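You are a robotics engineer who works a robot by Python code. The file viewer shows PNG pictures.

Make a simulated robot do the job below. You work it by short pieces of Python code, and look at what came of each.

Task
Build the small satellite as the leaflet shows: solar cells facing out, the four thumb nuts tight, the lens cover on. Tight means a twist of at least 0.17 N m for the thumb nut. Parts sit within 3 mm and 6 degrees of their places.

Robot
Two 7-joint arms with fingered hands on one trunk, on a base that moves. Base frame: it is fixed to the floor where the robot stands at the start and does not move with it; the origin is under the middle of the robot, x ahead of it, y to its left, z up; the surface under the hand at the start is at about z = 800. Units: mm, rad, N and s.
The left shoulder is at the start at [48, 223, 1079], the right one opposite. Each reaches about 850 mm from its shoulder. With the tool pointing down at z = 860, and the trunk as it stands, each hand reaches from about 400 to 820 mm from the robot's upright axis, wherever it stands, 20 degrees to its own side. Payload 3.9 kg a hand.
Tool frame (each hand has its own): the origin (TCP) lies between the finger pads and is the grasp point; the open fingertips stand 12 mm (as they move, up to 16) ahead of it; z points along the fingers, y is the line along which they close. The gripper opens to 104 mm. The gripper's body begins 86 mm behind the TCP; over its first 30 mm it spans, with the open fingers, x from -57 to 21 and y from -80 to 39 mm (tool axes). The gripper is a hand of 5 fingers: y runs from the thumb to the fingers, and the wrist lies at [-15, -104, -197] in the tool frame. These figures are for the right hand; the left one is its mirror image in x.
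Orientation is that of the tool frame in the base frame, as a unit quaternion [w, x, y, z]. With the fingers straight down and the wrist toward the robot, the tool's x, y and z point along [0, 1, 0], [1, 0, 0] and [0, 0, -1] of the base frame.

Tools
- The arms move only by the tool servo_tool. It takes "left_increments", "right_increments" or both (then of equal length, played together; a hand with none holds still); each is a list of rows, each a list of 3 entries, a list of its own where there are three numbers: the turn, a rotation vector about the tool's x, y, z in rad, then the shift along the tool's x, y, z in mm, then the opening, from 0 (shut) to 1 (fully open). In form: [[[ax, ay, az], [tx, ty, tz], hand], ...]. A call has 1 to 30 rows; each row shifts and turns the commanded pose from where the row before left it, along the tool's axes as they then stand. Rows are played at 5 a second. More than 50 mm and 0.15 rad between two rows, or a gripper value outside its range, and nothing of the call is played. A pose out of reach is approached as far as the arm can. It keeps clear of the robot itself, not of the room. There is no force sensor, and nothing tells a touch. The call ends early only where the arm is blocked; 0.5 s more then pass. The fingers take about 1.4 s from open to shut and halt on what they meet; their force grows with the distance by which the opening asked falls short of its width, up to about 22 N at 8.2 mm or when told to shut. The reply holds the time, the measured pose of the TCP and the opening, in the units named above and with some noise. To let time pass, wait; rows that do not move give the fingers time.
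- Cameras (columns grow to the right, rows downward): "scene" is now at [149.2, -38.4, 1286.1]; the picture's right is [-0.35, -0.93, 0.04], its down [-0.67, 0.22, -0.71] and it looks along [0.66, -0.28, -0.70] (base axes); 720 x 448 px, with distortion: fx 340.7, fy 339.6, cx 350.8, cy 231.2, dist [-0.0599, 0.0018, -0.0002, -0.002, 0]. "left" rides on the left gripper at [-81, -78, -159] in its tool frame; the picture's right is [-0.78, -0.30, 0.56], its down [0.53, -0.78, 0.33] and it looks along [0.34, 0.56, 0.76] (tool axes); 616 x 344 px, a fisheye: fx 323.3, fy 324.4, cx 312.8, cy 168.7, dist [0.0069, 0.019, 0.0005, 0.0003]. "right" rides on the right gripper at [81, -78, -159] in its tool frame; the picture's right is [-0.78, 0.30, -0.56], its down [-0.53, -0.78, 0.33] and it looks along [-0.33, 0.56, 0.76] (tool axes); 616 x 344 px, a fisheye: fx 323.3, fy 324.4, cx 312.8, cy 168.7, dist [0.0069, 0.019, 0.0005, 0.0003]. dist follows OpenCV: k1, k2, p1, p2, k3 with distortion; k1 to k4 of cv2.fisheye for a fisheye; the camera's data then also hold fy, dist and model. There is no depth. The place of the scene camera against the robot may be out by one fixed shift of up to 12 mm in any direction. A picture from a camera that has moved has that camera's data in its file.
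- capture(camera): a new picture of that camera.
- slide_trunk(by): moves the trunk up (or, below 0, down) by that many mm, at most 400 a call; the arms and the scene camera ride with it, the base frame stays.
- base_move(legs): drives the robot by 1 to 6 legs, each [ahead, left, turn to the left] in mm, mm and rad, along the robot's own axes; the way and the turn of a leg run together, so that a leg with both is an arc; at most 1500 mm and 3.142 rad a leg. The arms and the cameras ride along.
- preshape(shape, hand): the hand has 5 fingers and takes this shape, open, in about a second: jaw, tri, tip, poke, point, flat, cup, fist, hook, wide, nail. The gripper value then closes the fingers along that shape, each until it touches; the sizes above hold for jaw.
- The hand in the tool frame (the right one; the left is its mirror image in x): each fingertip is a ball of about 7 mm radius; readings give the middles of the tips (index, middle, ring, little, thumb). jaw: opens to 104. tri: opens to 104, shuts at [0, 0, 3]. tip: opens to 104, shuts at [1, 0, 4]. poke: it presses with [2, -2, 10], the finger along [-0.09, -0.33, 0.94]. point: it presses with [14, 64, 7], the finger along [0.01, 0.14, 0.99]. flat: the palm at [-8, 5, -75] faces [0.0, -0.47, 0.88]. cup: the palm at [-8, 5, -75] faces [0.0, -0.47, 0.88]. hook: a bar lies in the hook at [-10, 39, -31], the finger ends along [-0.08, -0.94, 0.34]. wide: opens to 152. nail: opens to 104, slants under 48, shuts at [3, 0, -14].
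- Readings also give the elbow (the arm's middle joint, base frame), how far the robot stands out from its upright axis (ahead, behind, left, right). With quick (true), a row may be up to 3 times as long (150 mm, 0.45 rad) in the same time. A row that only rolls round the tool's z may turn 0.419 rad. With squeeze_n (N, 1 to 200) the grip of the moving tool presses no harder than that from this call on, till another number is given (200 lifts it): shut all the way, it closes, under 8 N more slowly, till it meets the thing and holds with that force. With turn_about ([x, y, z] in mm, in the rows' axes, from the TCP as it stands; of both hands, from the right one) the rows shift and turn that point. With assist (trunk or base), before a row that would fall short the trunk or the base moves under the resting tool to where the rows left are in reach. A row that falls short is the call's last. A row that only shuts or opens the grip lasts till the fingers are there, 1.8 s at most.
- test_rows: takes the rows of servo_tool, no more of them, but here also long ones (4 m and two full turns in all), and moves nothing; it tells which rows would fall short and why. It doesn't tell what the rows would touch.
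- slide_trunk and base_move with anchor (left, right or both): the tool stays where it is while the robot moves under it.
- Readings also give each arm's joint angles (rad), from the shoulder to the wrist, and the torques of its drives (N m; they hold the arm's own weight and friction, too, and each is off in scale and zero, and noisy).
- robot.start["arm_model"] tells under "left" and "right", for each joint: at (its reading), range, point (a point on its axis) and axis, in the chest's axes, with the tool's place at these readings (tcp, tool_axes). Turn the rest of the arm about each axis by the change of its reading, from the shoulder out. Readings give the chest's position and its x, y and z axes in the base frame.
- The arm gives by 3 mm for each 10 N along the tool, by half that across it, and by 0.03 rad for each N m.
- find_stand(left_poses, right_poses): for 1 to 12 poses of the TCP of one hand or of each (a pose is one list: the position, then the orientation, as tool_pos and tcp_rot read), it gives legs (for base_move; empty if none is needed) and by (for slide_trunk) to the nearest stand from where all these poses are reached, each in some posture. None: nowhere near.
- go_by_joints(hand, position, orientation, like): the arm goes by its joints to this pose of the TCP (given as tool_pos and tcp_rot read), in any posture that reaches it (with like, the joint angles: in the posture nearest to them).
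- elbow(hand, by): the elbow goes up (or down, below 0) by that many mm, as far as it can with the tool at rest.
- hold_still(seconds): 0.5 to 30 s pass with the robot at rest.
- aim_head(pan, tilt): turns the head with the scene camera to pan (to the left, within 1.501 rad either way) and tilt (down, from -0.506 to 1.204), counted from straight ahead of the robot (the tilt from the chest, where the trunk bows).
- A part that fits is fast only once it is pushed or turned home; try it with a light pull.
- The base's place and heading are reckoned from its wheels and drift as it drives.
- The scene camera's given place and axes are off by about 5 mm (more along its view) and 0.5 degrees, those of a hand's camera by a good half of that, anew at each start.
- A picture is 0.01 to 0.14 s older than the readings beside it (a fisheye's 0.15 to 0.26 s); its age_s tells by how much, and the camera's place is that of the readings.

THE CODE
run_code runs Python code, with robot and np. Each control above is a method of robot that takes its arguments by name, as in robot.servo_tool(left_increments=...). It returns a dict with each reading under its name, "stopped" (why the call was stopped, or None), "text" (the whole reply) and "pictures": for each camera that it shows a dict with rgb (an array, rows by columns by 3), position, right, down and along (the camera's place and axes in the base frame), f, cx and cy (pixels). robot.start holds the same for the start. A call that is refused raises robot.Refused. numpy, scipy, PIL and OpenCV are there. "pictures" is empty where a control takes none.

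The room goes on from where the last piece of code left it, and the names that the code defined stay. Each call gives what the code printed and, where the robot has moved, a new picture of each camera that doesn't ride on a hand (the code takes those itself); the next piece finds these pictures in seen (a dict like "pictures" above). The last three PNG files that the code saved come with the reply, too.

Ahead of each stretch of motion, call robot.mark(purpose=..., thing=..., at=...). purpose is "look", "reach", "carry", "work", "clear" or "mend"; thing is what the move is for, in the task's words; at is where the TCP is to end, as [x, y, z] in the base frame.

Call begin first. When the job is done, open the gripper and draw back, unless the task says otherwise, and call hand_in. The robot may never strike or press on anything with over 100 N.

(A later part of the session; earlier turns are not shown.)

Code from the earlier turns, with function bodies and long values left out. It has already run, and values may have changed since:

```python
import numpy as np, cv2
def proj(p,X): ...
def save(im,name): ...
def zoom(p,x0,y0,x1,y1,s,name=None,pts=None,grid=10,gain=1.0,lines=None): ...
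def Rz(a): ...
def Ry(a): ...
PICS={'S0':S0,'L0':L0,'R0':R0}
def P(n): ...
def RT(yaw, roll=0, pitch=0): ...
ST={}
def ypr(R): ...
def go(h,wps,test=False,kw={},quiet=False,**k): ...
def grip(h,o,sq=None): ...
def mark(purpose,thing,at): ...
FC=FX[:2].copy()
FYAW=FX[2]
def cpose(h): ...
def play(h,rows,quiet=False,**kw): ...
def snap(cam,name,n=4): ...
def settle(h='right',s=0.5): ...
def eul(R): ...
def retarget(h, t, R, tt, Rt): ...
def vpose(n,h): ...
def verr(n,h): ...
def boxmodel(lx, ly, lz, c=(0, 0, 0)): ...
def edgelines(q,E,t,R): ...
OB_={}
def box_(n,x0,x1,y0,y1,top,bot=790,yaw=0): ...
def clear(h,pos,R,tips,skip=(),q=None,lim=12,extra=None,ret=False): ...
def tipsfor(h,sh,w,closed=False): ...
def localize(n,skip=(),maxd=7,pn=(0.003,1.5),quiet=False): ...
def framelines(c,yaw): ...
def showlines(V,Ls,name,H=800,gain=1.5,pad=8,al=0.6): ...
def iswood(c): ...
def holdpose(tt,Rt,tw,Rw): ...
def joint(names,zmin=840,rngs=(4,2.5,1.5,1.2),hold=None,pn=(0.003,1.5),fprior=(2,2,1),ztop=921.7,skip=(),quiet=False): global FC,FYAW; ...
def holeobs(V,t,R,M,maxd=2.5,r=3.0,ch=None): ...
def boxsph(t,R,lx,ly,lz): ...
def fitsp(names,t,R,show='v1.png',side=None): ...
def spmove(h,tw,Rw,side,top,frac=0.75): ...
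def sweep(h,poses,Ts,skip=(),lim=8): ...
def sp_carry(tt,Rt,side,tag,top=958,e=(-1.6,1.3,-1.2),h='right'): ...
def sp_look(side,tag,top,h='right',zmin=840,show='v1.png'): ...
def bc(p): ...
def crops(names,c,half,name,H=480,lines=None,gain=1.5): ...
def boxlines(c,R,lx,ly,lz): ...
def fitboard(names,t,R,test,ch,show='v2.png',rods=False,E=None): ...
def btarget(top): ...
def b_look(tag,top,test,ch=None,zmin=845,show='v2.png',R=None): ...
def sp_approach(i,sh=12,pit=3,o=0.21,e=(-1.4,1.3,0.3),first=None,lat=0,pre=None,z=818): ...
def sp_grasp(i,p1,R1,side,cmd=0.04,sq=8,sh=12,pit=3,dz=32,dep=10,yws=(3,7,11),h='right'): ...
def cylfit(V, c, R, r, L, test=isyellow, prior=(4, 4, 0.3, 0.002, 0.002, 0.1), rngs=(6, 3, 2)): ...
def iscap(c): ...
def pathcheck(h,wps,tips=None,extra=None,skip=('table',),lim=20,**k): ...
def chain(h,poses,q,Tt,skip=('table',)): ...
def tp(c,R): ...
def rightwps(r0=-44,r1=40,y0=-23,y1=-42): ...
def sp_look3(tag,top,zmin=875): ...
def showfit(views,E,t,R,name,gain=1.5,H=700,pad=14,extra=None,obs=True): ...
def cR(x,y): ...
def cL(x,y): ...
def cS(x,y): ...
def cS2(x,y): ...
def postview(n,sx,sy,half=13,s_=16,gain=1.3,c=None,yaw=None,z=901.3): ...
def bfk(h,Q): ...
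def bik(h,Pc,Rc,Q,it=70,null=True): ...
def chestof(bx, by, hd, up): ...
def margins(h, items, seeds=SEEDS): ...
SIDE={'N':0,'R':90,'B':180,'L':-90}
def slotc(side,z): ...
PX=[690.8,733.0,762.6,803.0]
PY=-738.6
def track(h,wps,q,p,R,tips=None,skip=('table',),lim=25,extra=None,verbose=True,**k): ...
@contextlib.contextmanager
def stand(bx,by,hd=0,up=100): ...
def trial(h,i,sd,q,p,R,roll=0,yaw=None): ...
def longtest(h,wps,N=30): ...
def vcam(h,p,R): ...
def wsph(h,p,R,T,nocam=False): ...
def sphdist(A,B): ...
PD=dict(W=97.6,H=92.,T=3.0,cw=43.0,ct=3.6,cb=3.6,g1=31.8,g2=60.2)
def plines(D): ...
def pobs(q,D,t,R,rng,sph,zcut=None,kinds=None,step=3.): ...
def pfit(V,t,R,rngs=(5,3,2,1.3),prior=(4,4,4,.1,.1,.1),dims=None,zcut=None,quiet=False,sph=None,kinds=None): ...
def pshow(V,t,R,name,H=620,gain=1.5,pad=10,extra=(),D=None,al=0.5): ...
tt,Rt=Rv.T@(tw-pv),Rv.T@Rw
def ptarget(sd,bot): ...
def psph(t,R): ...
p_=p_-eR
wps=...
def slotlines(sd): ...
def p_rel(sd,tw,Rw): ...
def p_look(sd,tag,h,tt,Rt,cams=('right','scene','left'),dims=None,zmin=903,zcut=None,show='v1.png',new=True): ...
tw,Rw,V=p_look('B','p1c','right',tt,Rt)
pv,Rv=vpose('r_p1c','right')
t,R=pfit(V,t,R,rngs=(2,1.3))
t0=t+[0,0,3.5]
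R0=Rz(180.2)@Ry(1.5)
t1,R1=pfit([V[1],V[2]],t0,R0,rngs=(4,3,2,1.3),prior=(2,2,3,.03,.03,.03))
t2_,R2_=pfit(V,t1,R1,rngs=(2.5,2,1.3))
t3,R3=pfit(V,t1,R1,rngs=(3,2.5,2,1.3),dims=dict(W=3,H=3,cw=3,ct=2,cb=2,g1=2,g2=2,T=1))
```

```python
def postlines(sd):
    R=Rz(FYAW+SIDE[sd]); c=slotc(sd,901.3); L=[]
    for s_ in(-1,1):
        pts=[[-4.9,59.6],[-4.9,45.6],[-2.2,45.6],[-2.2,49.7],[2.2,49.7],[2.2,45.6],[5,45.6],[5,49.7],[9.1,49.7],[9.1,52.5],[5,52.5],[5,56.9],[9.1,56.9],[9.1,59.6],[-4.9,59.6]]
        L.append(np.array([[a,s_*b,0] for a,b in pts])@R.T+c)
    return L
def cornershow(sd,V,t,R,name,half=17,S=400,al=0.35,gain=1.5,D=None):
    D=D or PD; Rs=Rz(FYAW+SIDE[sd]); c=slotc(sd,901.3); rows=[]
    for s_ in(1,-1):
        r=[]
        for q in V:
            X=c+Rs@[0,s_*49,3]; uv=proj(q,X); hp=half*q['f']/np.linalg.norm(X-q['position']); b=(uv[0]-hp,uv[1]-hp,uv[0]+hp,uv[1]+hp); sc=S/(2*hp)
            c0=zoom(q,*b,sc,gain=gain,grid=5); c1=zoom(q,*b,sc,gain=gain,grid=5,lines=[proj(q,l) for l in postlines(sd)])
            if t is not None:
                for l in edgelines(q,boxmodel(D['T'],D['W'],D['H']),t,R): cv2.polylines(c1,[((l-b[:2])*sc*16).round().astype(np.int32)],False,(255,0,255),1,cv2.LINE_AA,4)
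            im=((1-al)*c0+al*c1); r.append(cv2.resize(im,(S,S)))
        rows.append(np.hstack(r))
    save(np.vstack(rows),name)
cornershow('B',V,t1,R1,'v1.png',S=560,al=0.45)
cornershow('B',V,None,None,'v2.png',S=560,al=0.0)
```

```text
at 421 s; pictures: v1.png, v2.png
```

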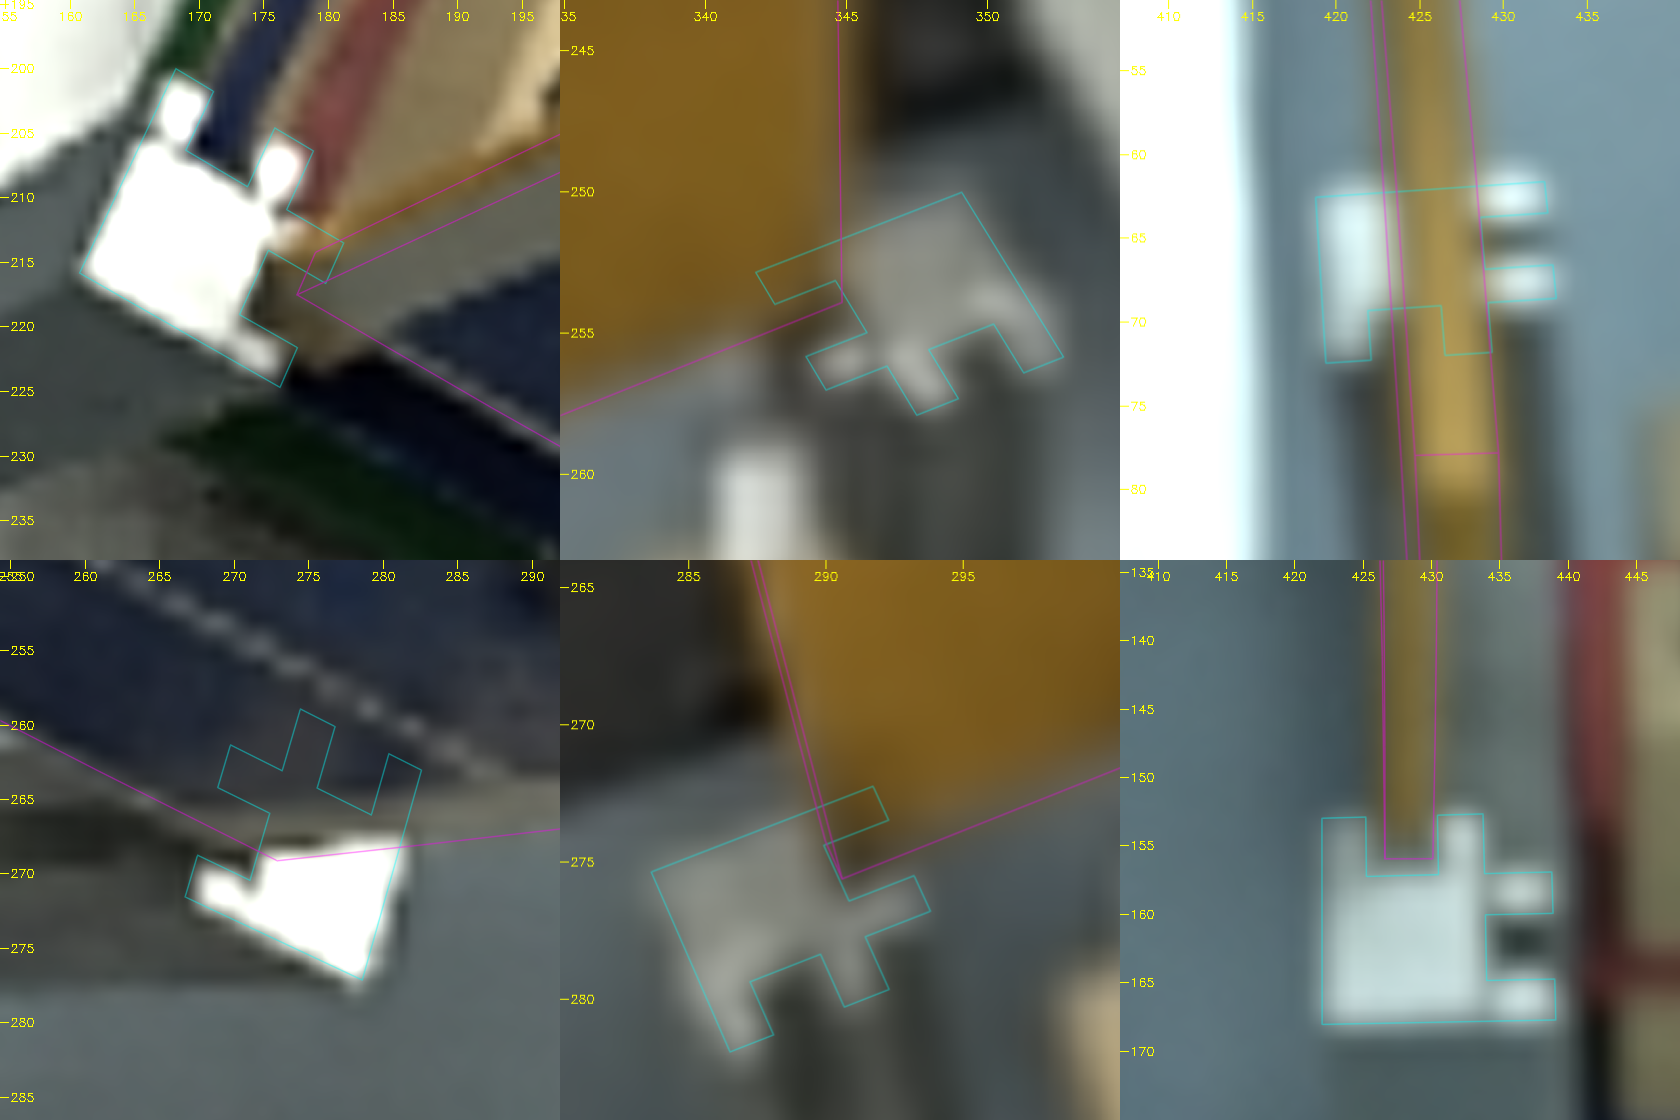

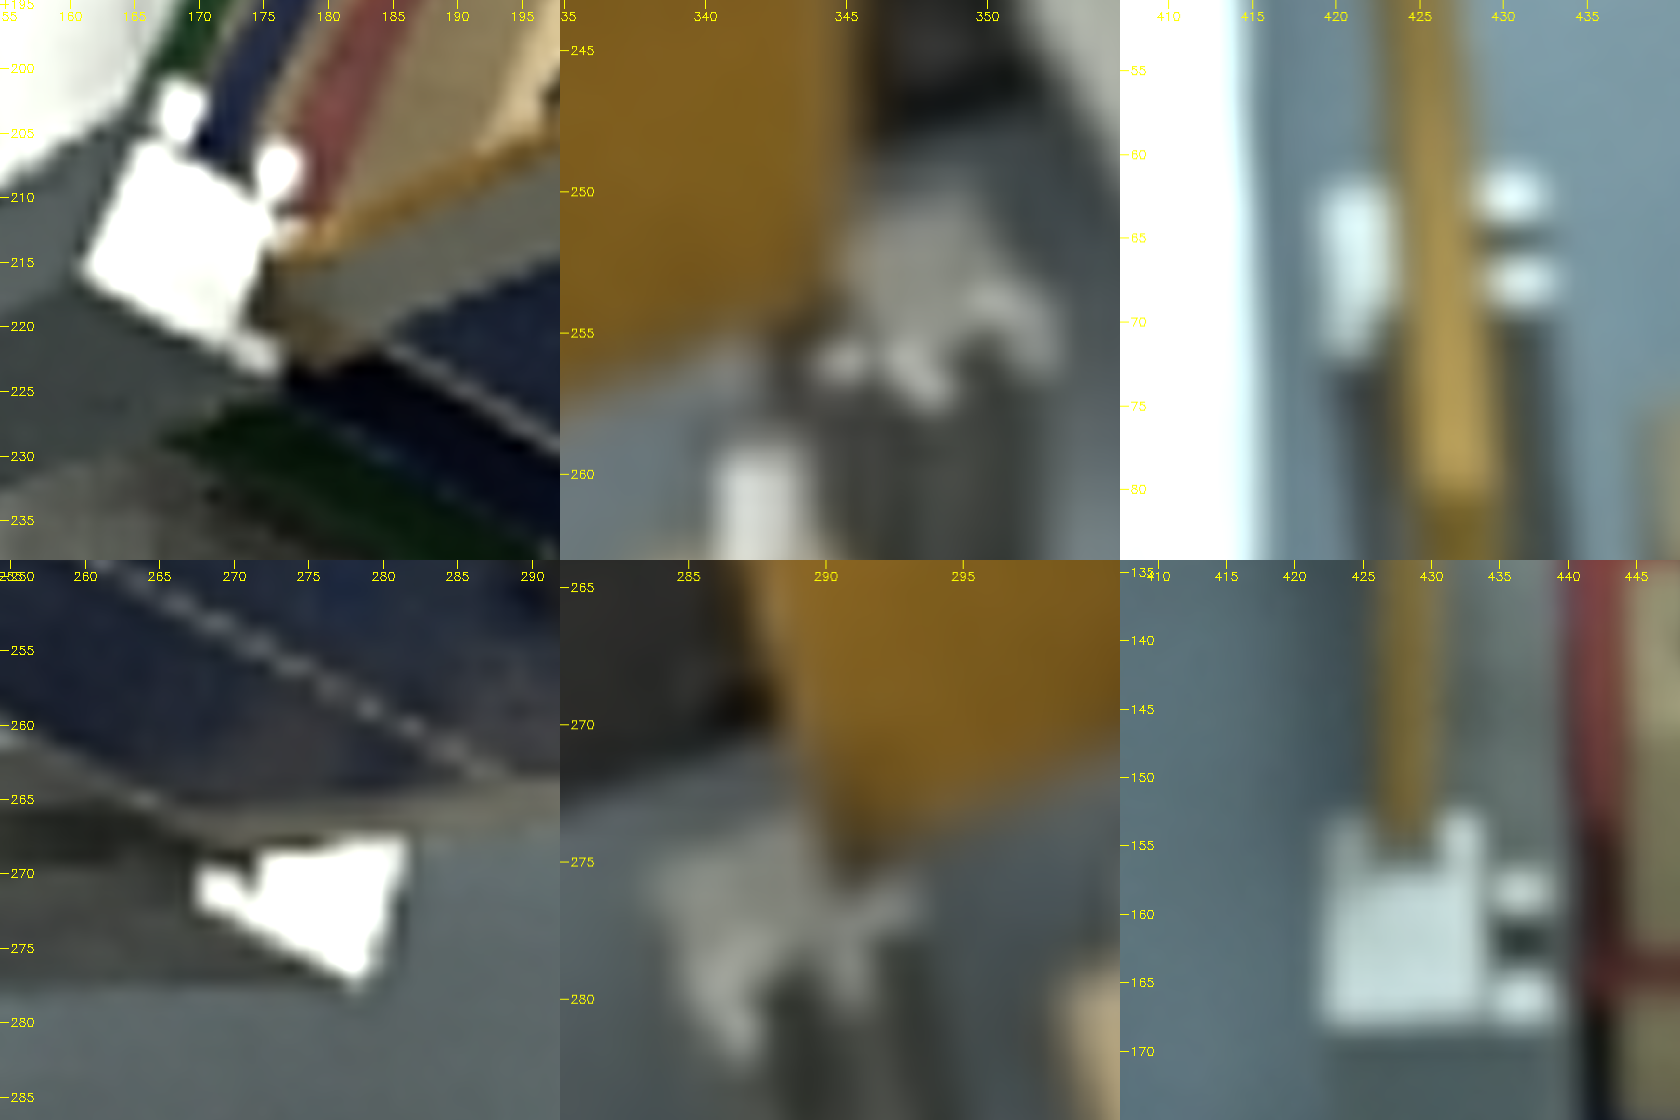

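```python
pc,Rc=cpose('right'); tt,Rt=Rc.T@(t1-pc),Rc.T@R1
rows=[[[0,0,0],(Rc.T@np.array(d)).tolist(),0.0] for d in ([0.6,0.1,-1.0],[0.1,-0.1,-3],[0.2,-0.15,-4],[0.2,-0.1,-4])]
play('right',rows)
pv,Rv=vpose('r_p1c','right'); tt,Rt=Rv.T@(t1-pv),Rv.T@R1
for c in ('right','scene','left'): snap(c,c[0]+'_p1d')
ns=['r_p1d','s_p1d','l_p1d']; hold=psph(t1-[0,0,12],R1); hold[:,3]=7
joint(ns,zmin=903,hold=hold); verr('r_p1d','right'); V=[P(n) for n in ns]; print(ST['right_fingertips'])
cornershow('B',V,None,None,'v2.png',S=560,al=0.25)
save(np.hstack([zoom(PICS[n],165,160,335,290,5,gain=1.6) for n in ('r_p1c','r_p1d')]),'v1.png')
```

```text
right t 422.2 pos [ 469.6  -502.44  983.4 ] ypr [176.69  -9.2   -1.73] w 0.0 meas-cmd [-0.79  0.24 -0.05] [-0.15 -0.06 -0.15] stopped None q [1.552, 0.546, -1.511, 1.431, 2.169, -1.862, -2.152]
frame [ 417.17 -503.57    0.65] [('r_p1d', 95, 7, [-0.2, 1.6, -1.0, -0.6, 2.8, 1.5]), ('s_p1d', 109, 11, [0.0, 1.7, -0.5, 1.4, -0.4, 0.2]), ('l_p1d', 82, 7, [4.8, 0.8, 1.4, 0.8, -3.3, -0.5])]
vision [ 466.5  -499.94  983.67] [176.7   -9.14  -1.97] vis-cmd [-3.89  2.74  0.22] [-0.2   0.19 -0.11]
[[9.3, 5.1, 5.6], [-8.3, 6.1, 4.1], [-24.4, -4.5, -65.3], [-37.3, -5.9, -70.7], [0.0, -8.2, 2.4]]
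at 422 s; pictures: scene, v2.png, v1.png
```

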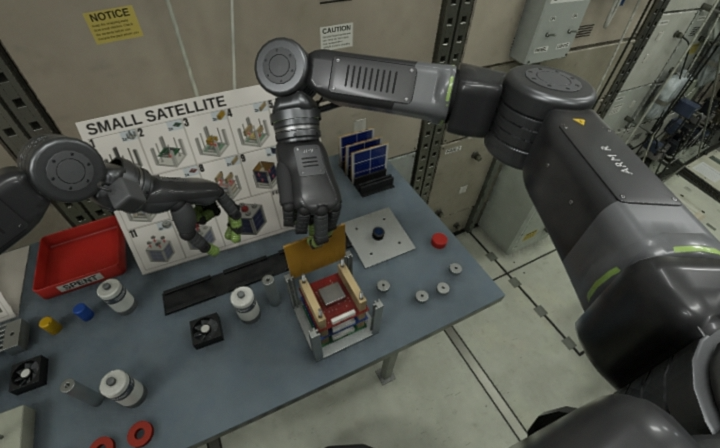

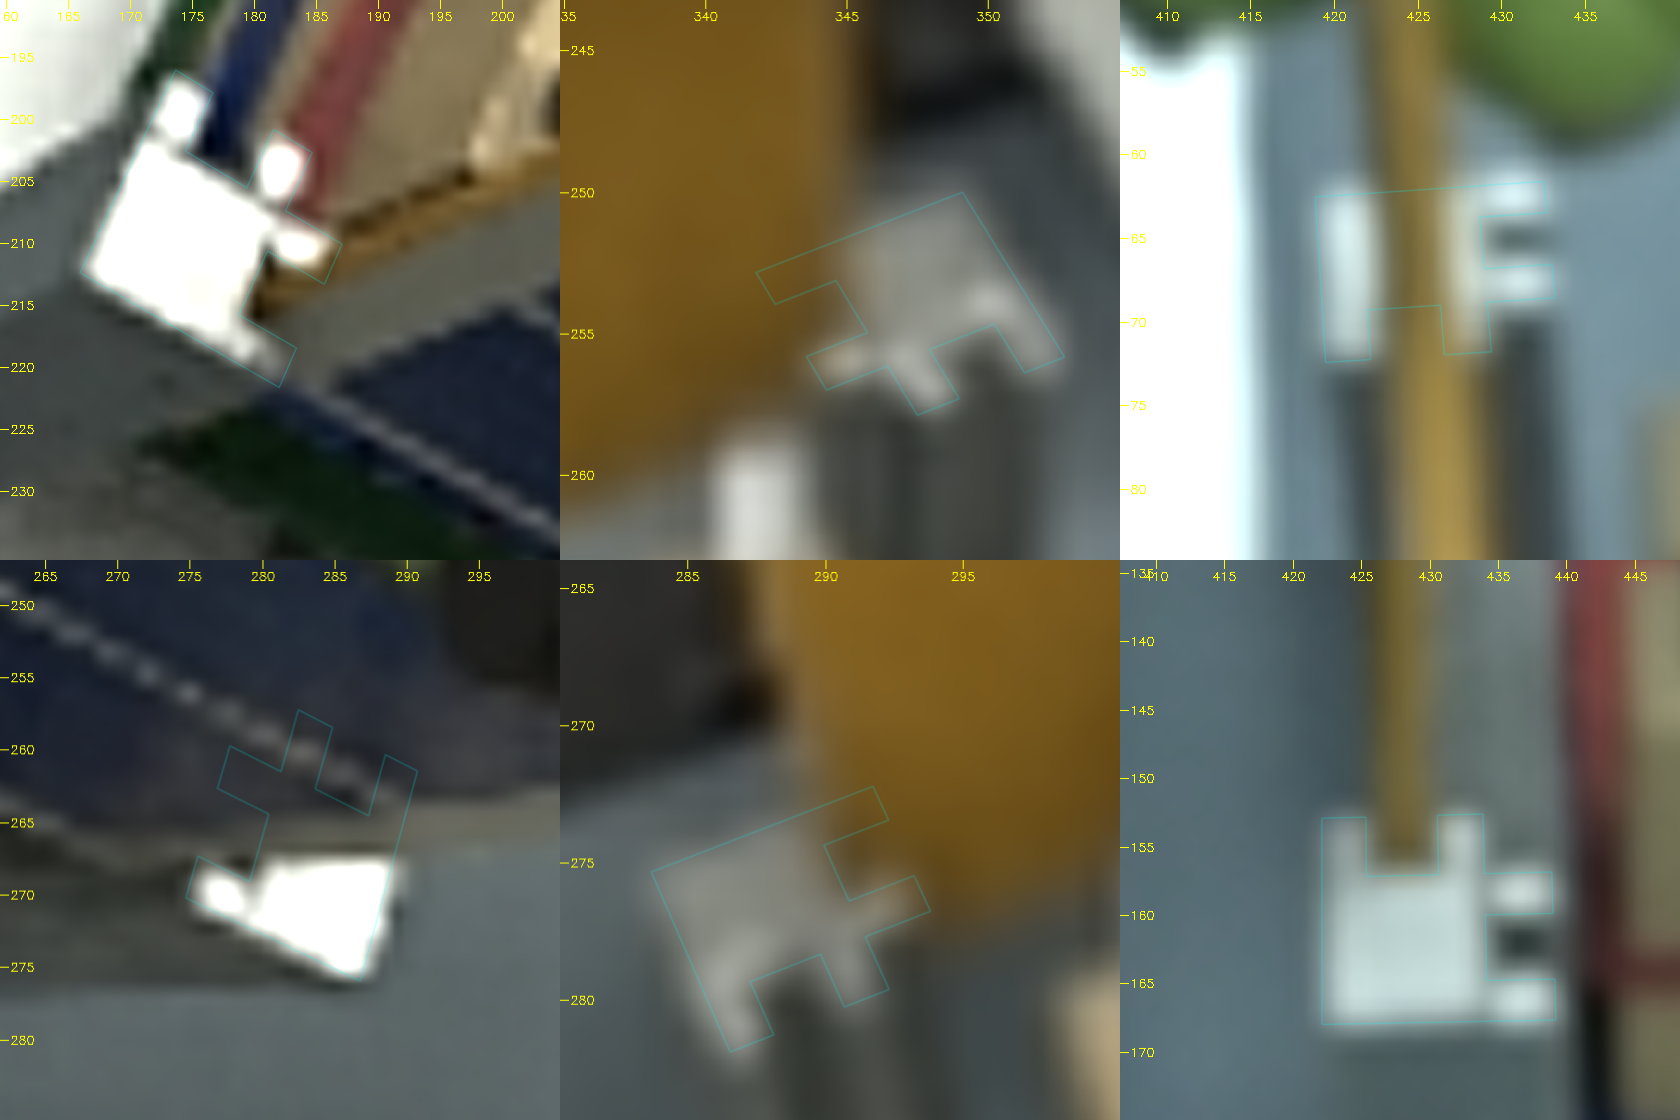

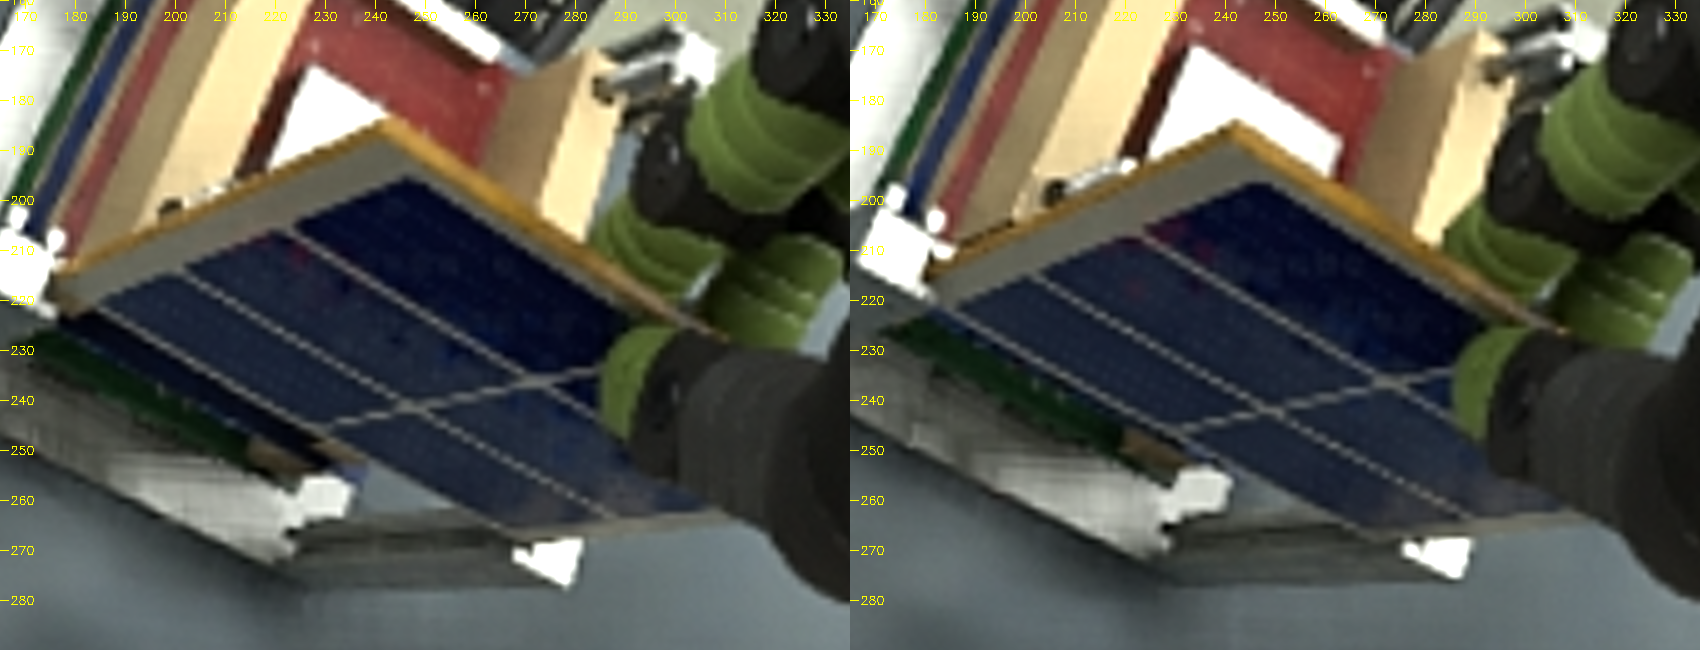

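```python
t4,R4=pfit([V[1],V[2]],t1+[1.2,-0.3,-11.5],R1,rngs=(3,2,1.3),prior=(2,2,3,.03,.03,.03),zcut=903); p_rel('B',t4,R4)
pc,Rc=cpose('right'); t2,R2=ptarget('B',t4[2]-94)
pn,Rn=retarget('right',t4,R4,t2,R2); print(pn-pc,ypr(Rn),ypr(Rc))
dz=t4[2]-899-2.5
wps=[(pn+[0,0,-25],Rn,None,7),(pn+[0,0,-dz],Rn,None,12)]
pathcheck('right',wps,lim=12,blend=5)
```

```text
panel [ 468.44 -500.38  984.63] [-179.41    1.57    2.38] n [67, 108] good 148 med 0.13 
corner +y (in,along,up) [-0.46 -0.05 -9.21] corner -y [ -0.56  -0.01 -11.89] top [ 3.39 -2.61] angles yaw,roll,pitch [-0.06  1.57  2.38]
[ 3.37 -2.54 -0.14] [176.41 -10.75  -4.32] [176.83  -9.35  -1.8 ]
11 rows; margin 0.14 err 0.0 end elbow [ 371. -735. 1127.] q [ 1.42  0.53 -1.56  1.33  2.09 -1.8  -2.3 ] {'rodFR': (7.8, 'index', [474.0, -505.0, 900.0]), 'spR': (9.1, 'indextip', [474.0, -505.0, 900.0])}
at 422 s; pictures: none, as the robot has not moved
```

```python
pn=pn+[-0.5,0.4,0]
wps=[(pn+[0,0,-25],Rn,None,7),(pn+[0,0,-dz],Rn,None,12)]
go('right',wps,blend=5)
snap('right','r_p1e'); snap('left','l_p1e')
grip('right',0.13,200)
pc,Rc=cpose('right'); mark('clear','solar panel',pc+[0,0,60])
go('right',[(pc+[0,0,60],None,0.13,22)])
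ns=['r_p1f','s_p1f','l_p1f']
for c,n in zip(('right','scene','left'),ns): snap(c,n)
joint(ns,zmin=903); V=[P(n) for n in ns]; verr('r_p1f','right')
t5,R5=pfit(V,*ptarget('B',805),rngs=(4,2.5,1.3),prior=(2,2,5,.02,.02,.02),zcut=860); p_rel('B',t5,R5)
pshow(V,t5,R5,'v1.png',extra=postlines('B'),al=0.3)
```

```text
right t 424.7 pos [ 473.6  -504.24  900.1 ] ypr [176.6  -10.43  -4.22] w 0.0 meas-cmd [ 0.34  0.58 -0.08] [-0.32 -0.08  0.17] stopped None q [1.41, 0.515, -1.557, 1.326, 2.08, -1.796, -2.299]
right t 426.4 pos [ 473.1  -504.64  900.1 ] ypr [176.6  -10.43  -4.22] w 11.4 meas-cmd [-0.16  0.18 -0.08] [-0.32 -0.08  0.17] stopped None q [1.41, 0.518, -1.557, 1.33, 2.079, -1.796, -2.297]
[[8.2, 14.1, 5.2], [-7.2, 13.2, 3.5], [-25.4, -6.0, -55.7], [-36.6, -8.3, -62.4], [-0.1, -14.2, 2.5]]
right t 427.9 pos [ 473.1  -504.54  958.9 ] ypr [176.6  -10.43  -4.22] w 11.4 meas-cmd [-0.16  0.28 -1.28] [-0.32 -0.08  0.17] stopped None q [1.506, 0.538, -1.525, 1.377, 2.164, -1.862, -2.22]
frame [ 417.04 -503.47    0.58] [('r_p1f', 98, 7, [0.1, 0.5, 0.2, -3.2, 1.4, -1.2]), ('s_p1f', 117, 11, [0.1, 1.8, -0.8, 1.6, -0.3, 0.0]), ('l_p1f', 102, 5, [4.8, 0.3, 2.0, 0.4, -3.3, -0.6])]
vision [ 469.05 -503.34  958.4 ] [176.61 -10.55  -4.17] vis-cmd [-4.21  1.48 -1.77] [-0.21 -0.13  0.17]
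panel [ 471.93 -502.31  899.61] [-179.27    0.39   -0.08] n [158, 48, 77] good 215 med 0.12 
corner +y (in,along,up) [ -0.2    0.03 -95.35] corner -y [  0.06   0.04 -96.01] top [-0.2 -0.6] angles yaw,roll,pitch [ 0.15  0.39 -0.08]
at 428 s; pictures: scene, v1.png
```

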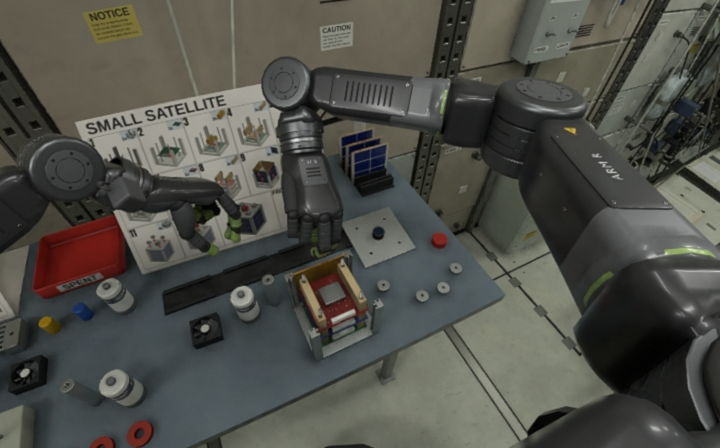

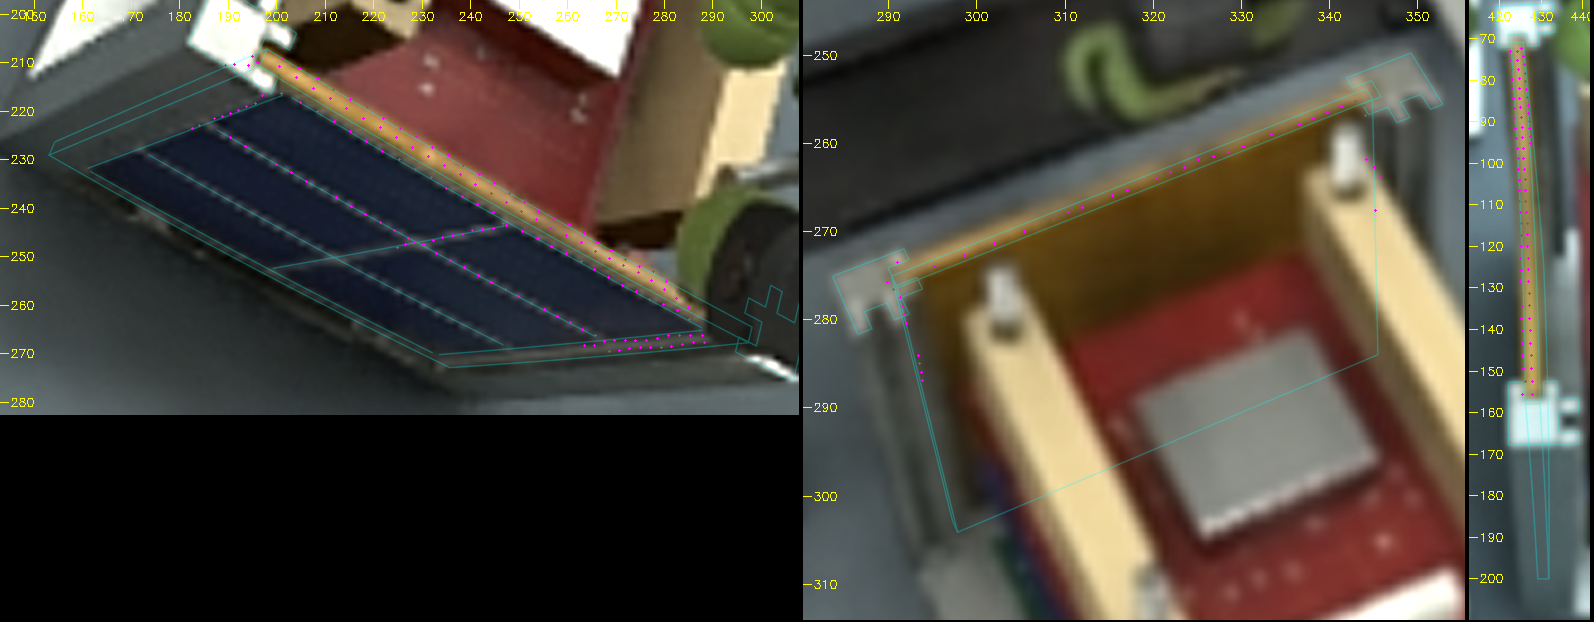

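```python
c=slotc('B',0); box_('panB',c[0]-1.5,c[0]+1.5,c[1]-49,c[1]+49,900)
# the other three panels, from the pictures taken over the rack
Vr=[P(n) for n in ('r_p1b','s_p1b','l_p1b','s_p1f','R17')]; PAN={}
for i,a in ((1,2),(2,-2),(3,2)):
    PAN[i]=pfit(Vr[:1]+Vr[2:4],np.array([PX[i],PY,896.8]),Ry(a),rngs=(2.5,1.5,1.2),prior=(1.5,1,0.7,.003,.03,.01),zcut=880,kinds=('brown',))
for dep in (10,14,17):
    for pit in (-2,-6):
        R=RT(-2,0,pit); p=np.array([PAN[1][0][0]-2,PY,896.6-dep])-R@[0,0,3.4]
        print(dep,pit,clear('right',p,R,tipsfor('right','tri',11),skip=('panel2',)),clear('right',p+[2,0,0],R,tipsfor('right','tri',1),skip=('panel2',)))
```

```text
panel [ 735.37 -741.94  894.14] [-0.01  0.    1.93] n [17, 26, 29] good 74 med 0.04 
panel [ 765.71 -742.79  893.57] [-0.04  0.   -2.  ] n [20, 29, 17] good 69 med 0.05 
panel [ 807.81 -741.21  894.36] [-0.1   0.01  1.99] n [26, 29, 5] good 63 med 0.04 
10 -2 [(-3.5, 'panel3', 'middle')] [(-2.1, 'panel3', 'middle')]
10 -6 [(-2.0, 'panel3', 'middletip')] [(-0.3, 'panel3', 'middle')]
14 -2 [(-7.1, 'panel3', 'middle')] [(-4.2, 'panel3', 'middle')]
14 -6 [(-5.1, 'panel3', 'middle')] [(-2.7, 'panel3', 'middle')]
17 -2 [(-7.4, 'panel3', 'middle')] [(-4.5, 'panel3', 'middle')]
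17 -6 [(-6.3, 'panel3', 'middle')] [(-3.2, 'panel3', 'middle')]
at 428 s; pictures: none, as the robot has not moved
```

```python
eR=np.array([0.3,0.5,-1.0]); PX=[690.8,733.0,762.5,803.0]
Rp=RT(-2,0,-4); pp=np.array([PX[1]-1.3,PY,896.6-14.5])-Rp@[0,0,3.4]-eR
pc,Rc=cpose('right')
wps=[(pc+[40,-50,15],RT(150,-8,-4),0.12,30),(np.array([640,-700,975.]),RT(60,-3,-4),0.11,36),(pp+[-10,0,62],RT(8,0,-4),0.1,30),(pp+[0,0,29],Rp,0.1,18)]
pathcheck('right',wps,lim=25,w=0.145)
mark('reach','solar panel',pp)
go('right',wps,w=0.145); settle('right'); print(ST['right_fingertips'])
ns=['r_p2a','s_p2a','l_p2a']
for c,n in zip(('right','scene','left'),ns): snap(c,n)
joint(ns[1:],zmin=903); localize(ns[0]); e_=verr(ns[0],'right'); V=[P(n) for n in ns]
t,R=pfit(V,np.array([PX[1],PY,896.8]),Ry(2),rngs=(3,2,1.3),prior=(2,2,1,.02,.03,.02),zcut=830)
pshow(V,t,R,'v1.png',al=0.4)
pv,Rv=vpose(ns[0],'right'); print([pv+Rv@np.array(ST['right_fingertips'][i]) for i in (0,1,4)])
```

```text
24 rows; margin 0.15 err 0.0 end elbow [ 327. -806. 1186.] q [ 1.65  0.78 -1.95  1.08  1.43 -0.62  0.51] {'panel2': (11.2, 'indextip', [731.0, -739.0, 915.0]), 'panel3': (13.7, 'indextip', [731.0, -739.0, 915.0])}
right t 433.9 pos [ 731.01 -738.33  915.8 ] ypr [-1.94  0.15 -3.81] w 8.6 meas-cmd [-0.15  0.76  0.31] [0.15 0.19 0.06] stopped None q [1.649, 0.784, -1.941, 1.094, 1.412, -0.621, 0.525]
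right t 434.4 pos [ 731.11 -738.33  915.4 ] ypr [-1.94  0.15 -3.81] w 8.6 meas-cmd [-0.05  0.76 -0.09] [0.15 0.19 0.06] stopped None q [1.649, 0.784, -1.941, 1.093, 1.412, -0.621, 0.525]
[[9.2, 13.0, 4.9], [-8.5, 12.6, 4.5], [-24.6, -7.1, -55.0], [-36.6, -8.3, -62.4], [-0.3, -13.6, 3.0]]
frame [ 416.83 -503.22    0.61] [('s_p2a', 121, 11, [-0.9, 0.3, -1.0, 0.5, 0.4, -0.3]), ('l_p2a', 109, 7, [2.0, 1.0, 2.8, -0.4, -2.3, 0.8])]
r_p2a no features
vision [ 731.74 -740.18  914.19] [-1.93  0.18 -3.92] vis-cmd [ 0.57 -1.09 -1.3 ] [0.18 0.07 0.07]
panel [ 732.38 -738.97  897.22] [-0.23 -0.25  1.67] n [169, 243, 214] good 559 med 0.11 
[array([ 745.34, -731.42,  910.22]), array([ 744.32, -749.1 ,  910.54]), array([ 718.37, -740.02,  910.27])]
at 434 s; pictures: scene, v1.png
```

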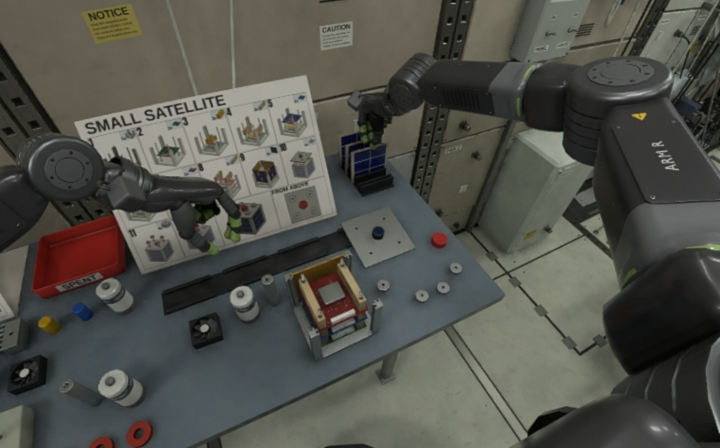

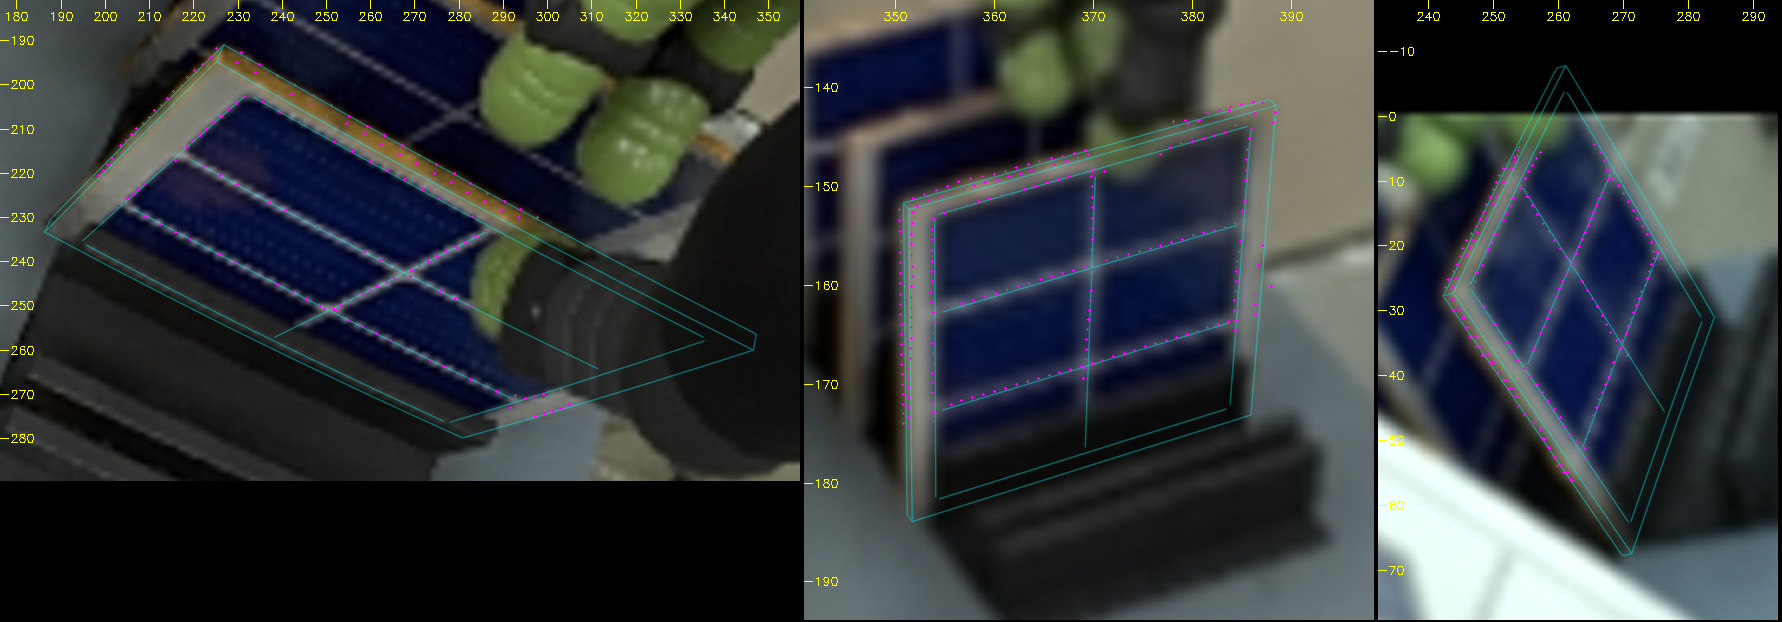

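```python
pc,Rc=cpose('right'); pp=pc+[-1.5,1.0,-27.8]
go('right',[(pc+[-1.5,1.0,-8],Rp,0.1,8),(pp,Rp,0.09,8)],blend=3)
grip('right',0.0,16)
pg,Rg=cpose('right'); snap('right','r_p2g')
mark('carry','solar panel',slotc('R',915))
go('right',[(pg+[-1,0,20],None,None,12),(pg+[-3,0,40],None,None,12)]); print(ST['right_fingertips'])
ns=['r_p2b','s_p2b','l_p2b']
for c,n in zip(('right','scene','left'),ns): snap(c,n)
OB_.pop('panel2')
joint(ns[1:],zmin=903); V=[P(n) for n in ns]; e_=verr(ns[0],'right'); best=None
for a in (-4,0,4,8):
    R_=Ry(a); t_=np.array([728,PY,922.5])+R_@[0,0,14.5]
    t_,R_=pfit(V[:1],t_,R_,prior=(3,3,2,.05,.1,.05),quiet=True)
    if best is None or pfit.n>best[0]: best=(pfit.n,t_,R_)
tw,Rw=pfit(V,best[1],best[2],rngs=(3,2,1.3)); pshow(V,tw,Rw,'v1.png',al=0.4)
pv,Rv=vpose(ns[0],'right'); tt,Rt=Rv.T@(tw-pv),Rv.T@Rw; print('in tool',tt,eul(Rt))
save(np.hstack([zoom(PICS[n],175,140,345,290,5,gain=1.6) for n in ('r_p2g','r_p2b')]),'v2.png')
```

```text
right t 435.8 pos [ 729.91 -736.53  888.8 ] ypr [-1.94  0.15 -3.81] w 8.6 meas-cmd [0.25 1.56 1.11] [0.15 0.19 0.06] stopped None q [1.613, 0.764, -1.979, 1.073, 1.401, -0.56, 0.557]
right t 436.9 pos [ 729.91 -736.43  888.3 ] ypr [-1.94  0.15 -3.81] w 0.1 meas-cmd [0.25 1.66 0.61] [0.15 0.19 0.06] stopped None q [1.611, 0.764, -1.979, 1.072, 1.401, -0.56, 0.557]
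[[9.0, 4.6, 4.0], [-7.9, 6.6, 2.4], [-23.6, -6.3, -58.0], [-35.6, -8.2, -63.8], [0.1, -7.4, 3.4]]
right t 438.3 pos [ 727.61 -736.73  927.7 ] ypr [-1.94  0.15 -3.97] w 0.1 meas-cmd [0.95 1.36 0.01] [0.15 0.03 0.06] stopped None q [1.681, 0.799, -1.951, 1.134, 1.401, -0.641, 0.55]
[[9.0, 4.6, 4.0], [-9.0, 5.9, 2.9], [-25.8, -4.9, -64.2], [-36.7, -5.2, -70.7], [-1.7, -6.9, 2.1]]
frame [ 416.86 -502.98    0.61] [('s_p2b', 114, 11, [-0.9, 0.6, -1.1, 0.8, 0.5, -0.2]), ('l_p2b', 108, 8, [1.4, 0.9, 2.3, -0.4, -1.7, 0.8])]
vision [ 728.   -736.49  926.88] [-1.96  0.25 -3.89] vis-cmd [ 1.34  1.61 -0.81] [0.26 0.1  0.04]
panel [ 725.58 -738.94  937.54] [1.21 0.02 0.7 ] n [210, 301, 206] good 516 med 0.14 
in tool [ -2.49  -1.6  -10.81] [ -93.17    0.02 -175.41]
at 438 s; pictures: scene, v1.png, v2.png
```

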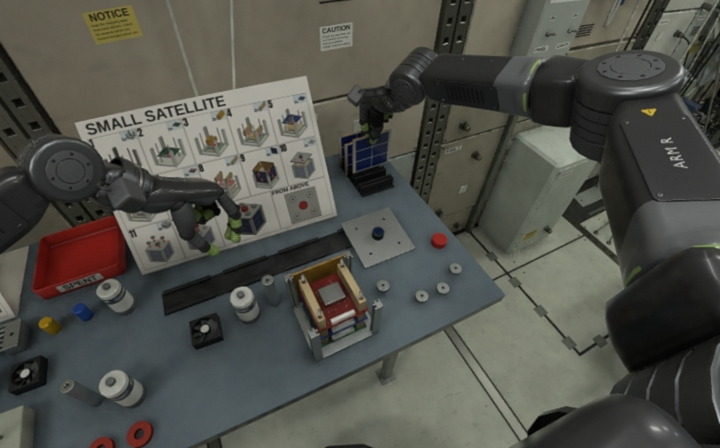

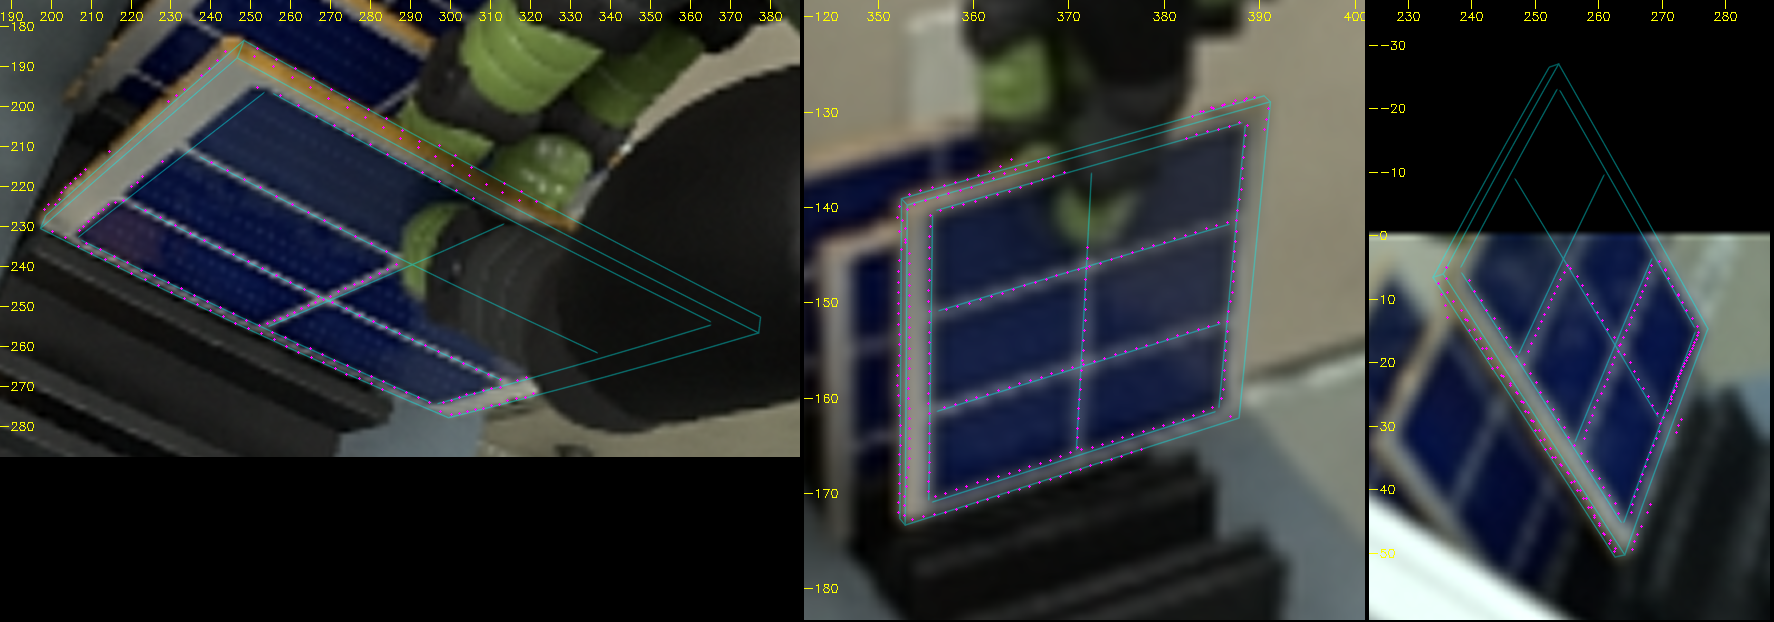

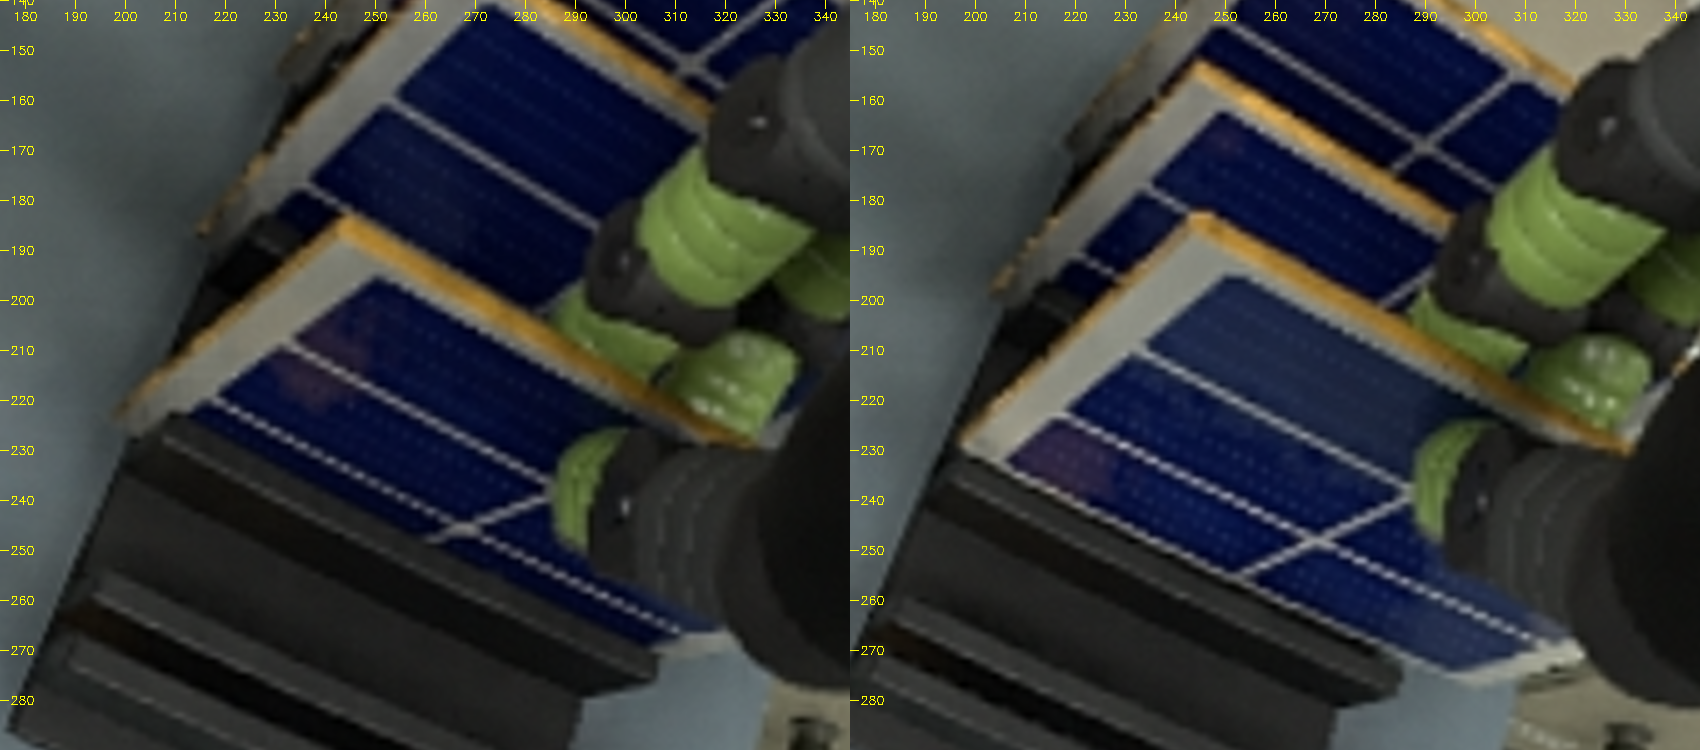

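```python
t_,R_=pfit(V[:1],tw+[0,1,0],Rw,rngs=(4,2.5,1.3),prior=(2,3,0.3,.03,.03,.03)); tt,Rt=Rv.T@(t_-pv),Rv.T@R_; print('in tool',tt,eul(Rt))
t2,R2=ptarget('R',911); p_,R_=holdpose(tt,Rt,t2,R2); eR=np.array([-1.2,1.5,-0.7]); p_=p_-eR; print(p_,ypr(R_))
pc,Rc=cpose('right'); yB=ypr(R_)
wps=[(pc+[-60,10,35],RT(10,0,-4),None,30),(np.array([500,-625,1000.]),RT(70,0,-4),None,42),(p_+[4,-8,6],R_,None,30),(p_,R_,None,8)]
d=pathcheck('right',wps,extra=psph(tt,Rt),lim=20,w=0.14,blend=30)
```

```text
panel [ 725.49 -737.08  937.63] [ 0.69 -0.8   0.65] n [241] good 239 med 0.09 
in tool [ -0.63  -1.76 -10.9 ] [ -92.71    0.87 -175.45]
[ 417.89 -556.54  994.98] [87.97  1.09 -4.5 ]
17 rows; margin 0.46 err 0.0 end elbow [ 217. -887. 1197.] q [ 1.74  1.21 -1.73  2.05  2.14 -1.   -0.86] {'postFR': (10.4, 'held', [418.0, -557.0, 995.0]), 'postNR': (10.4, 'held', [418.0, -557.0, 995.0]), 'panB': (14.1, 'held', [418.0, -557.0, 995.0]), 'rodNR': (17.0, 'held', [418.0, -557.0, 995.0]), 'rodFR': (17.2, 'held', [418.0, -557.0, 995.0]), 'spR': (17.3, 'held', [418.0, -557.0, 995.0])}
at 438 s; pictures: none, as the robot has not moved
```

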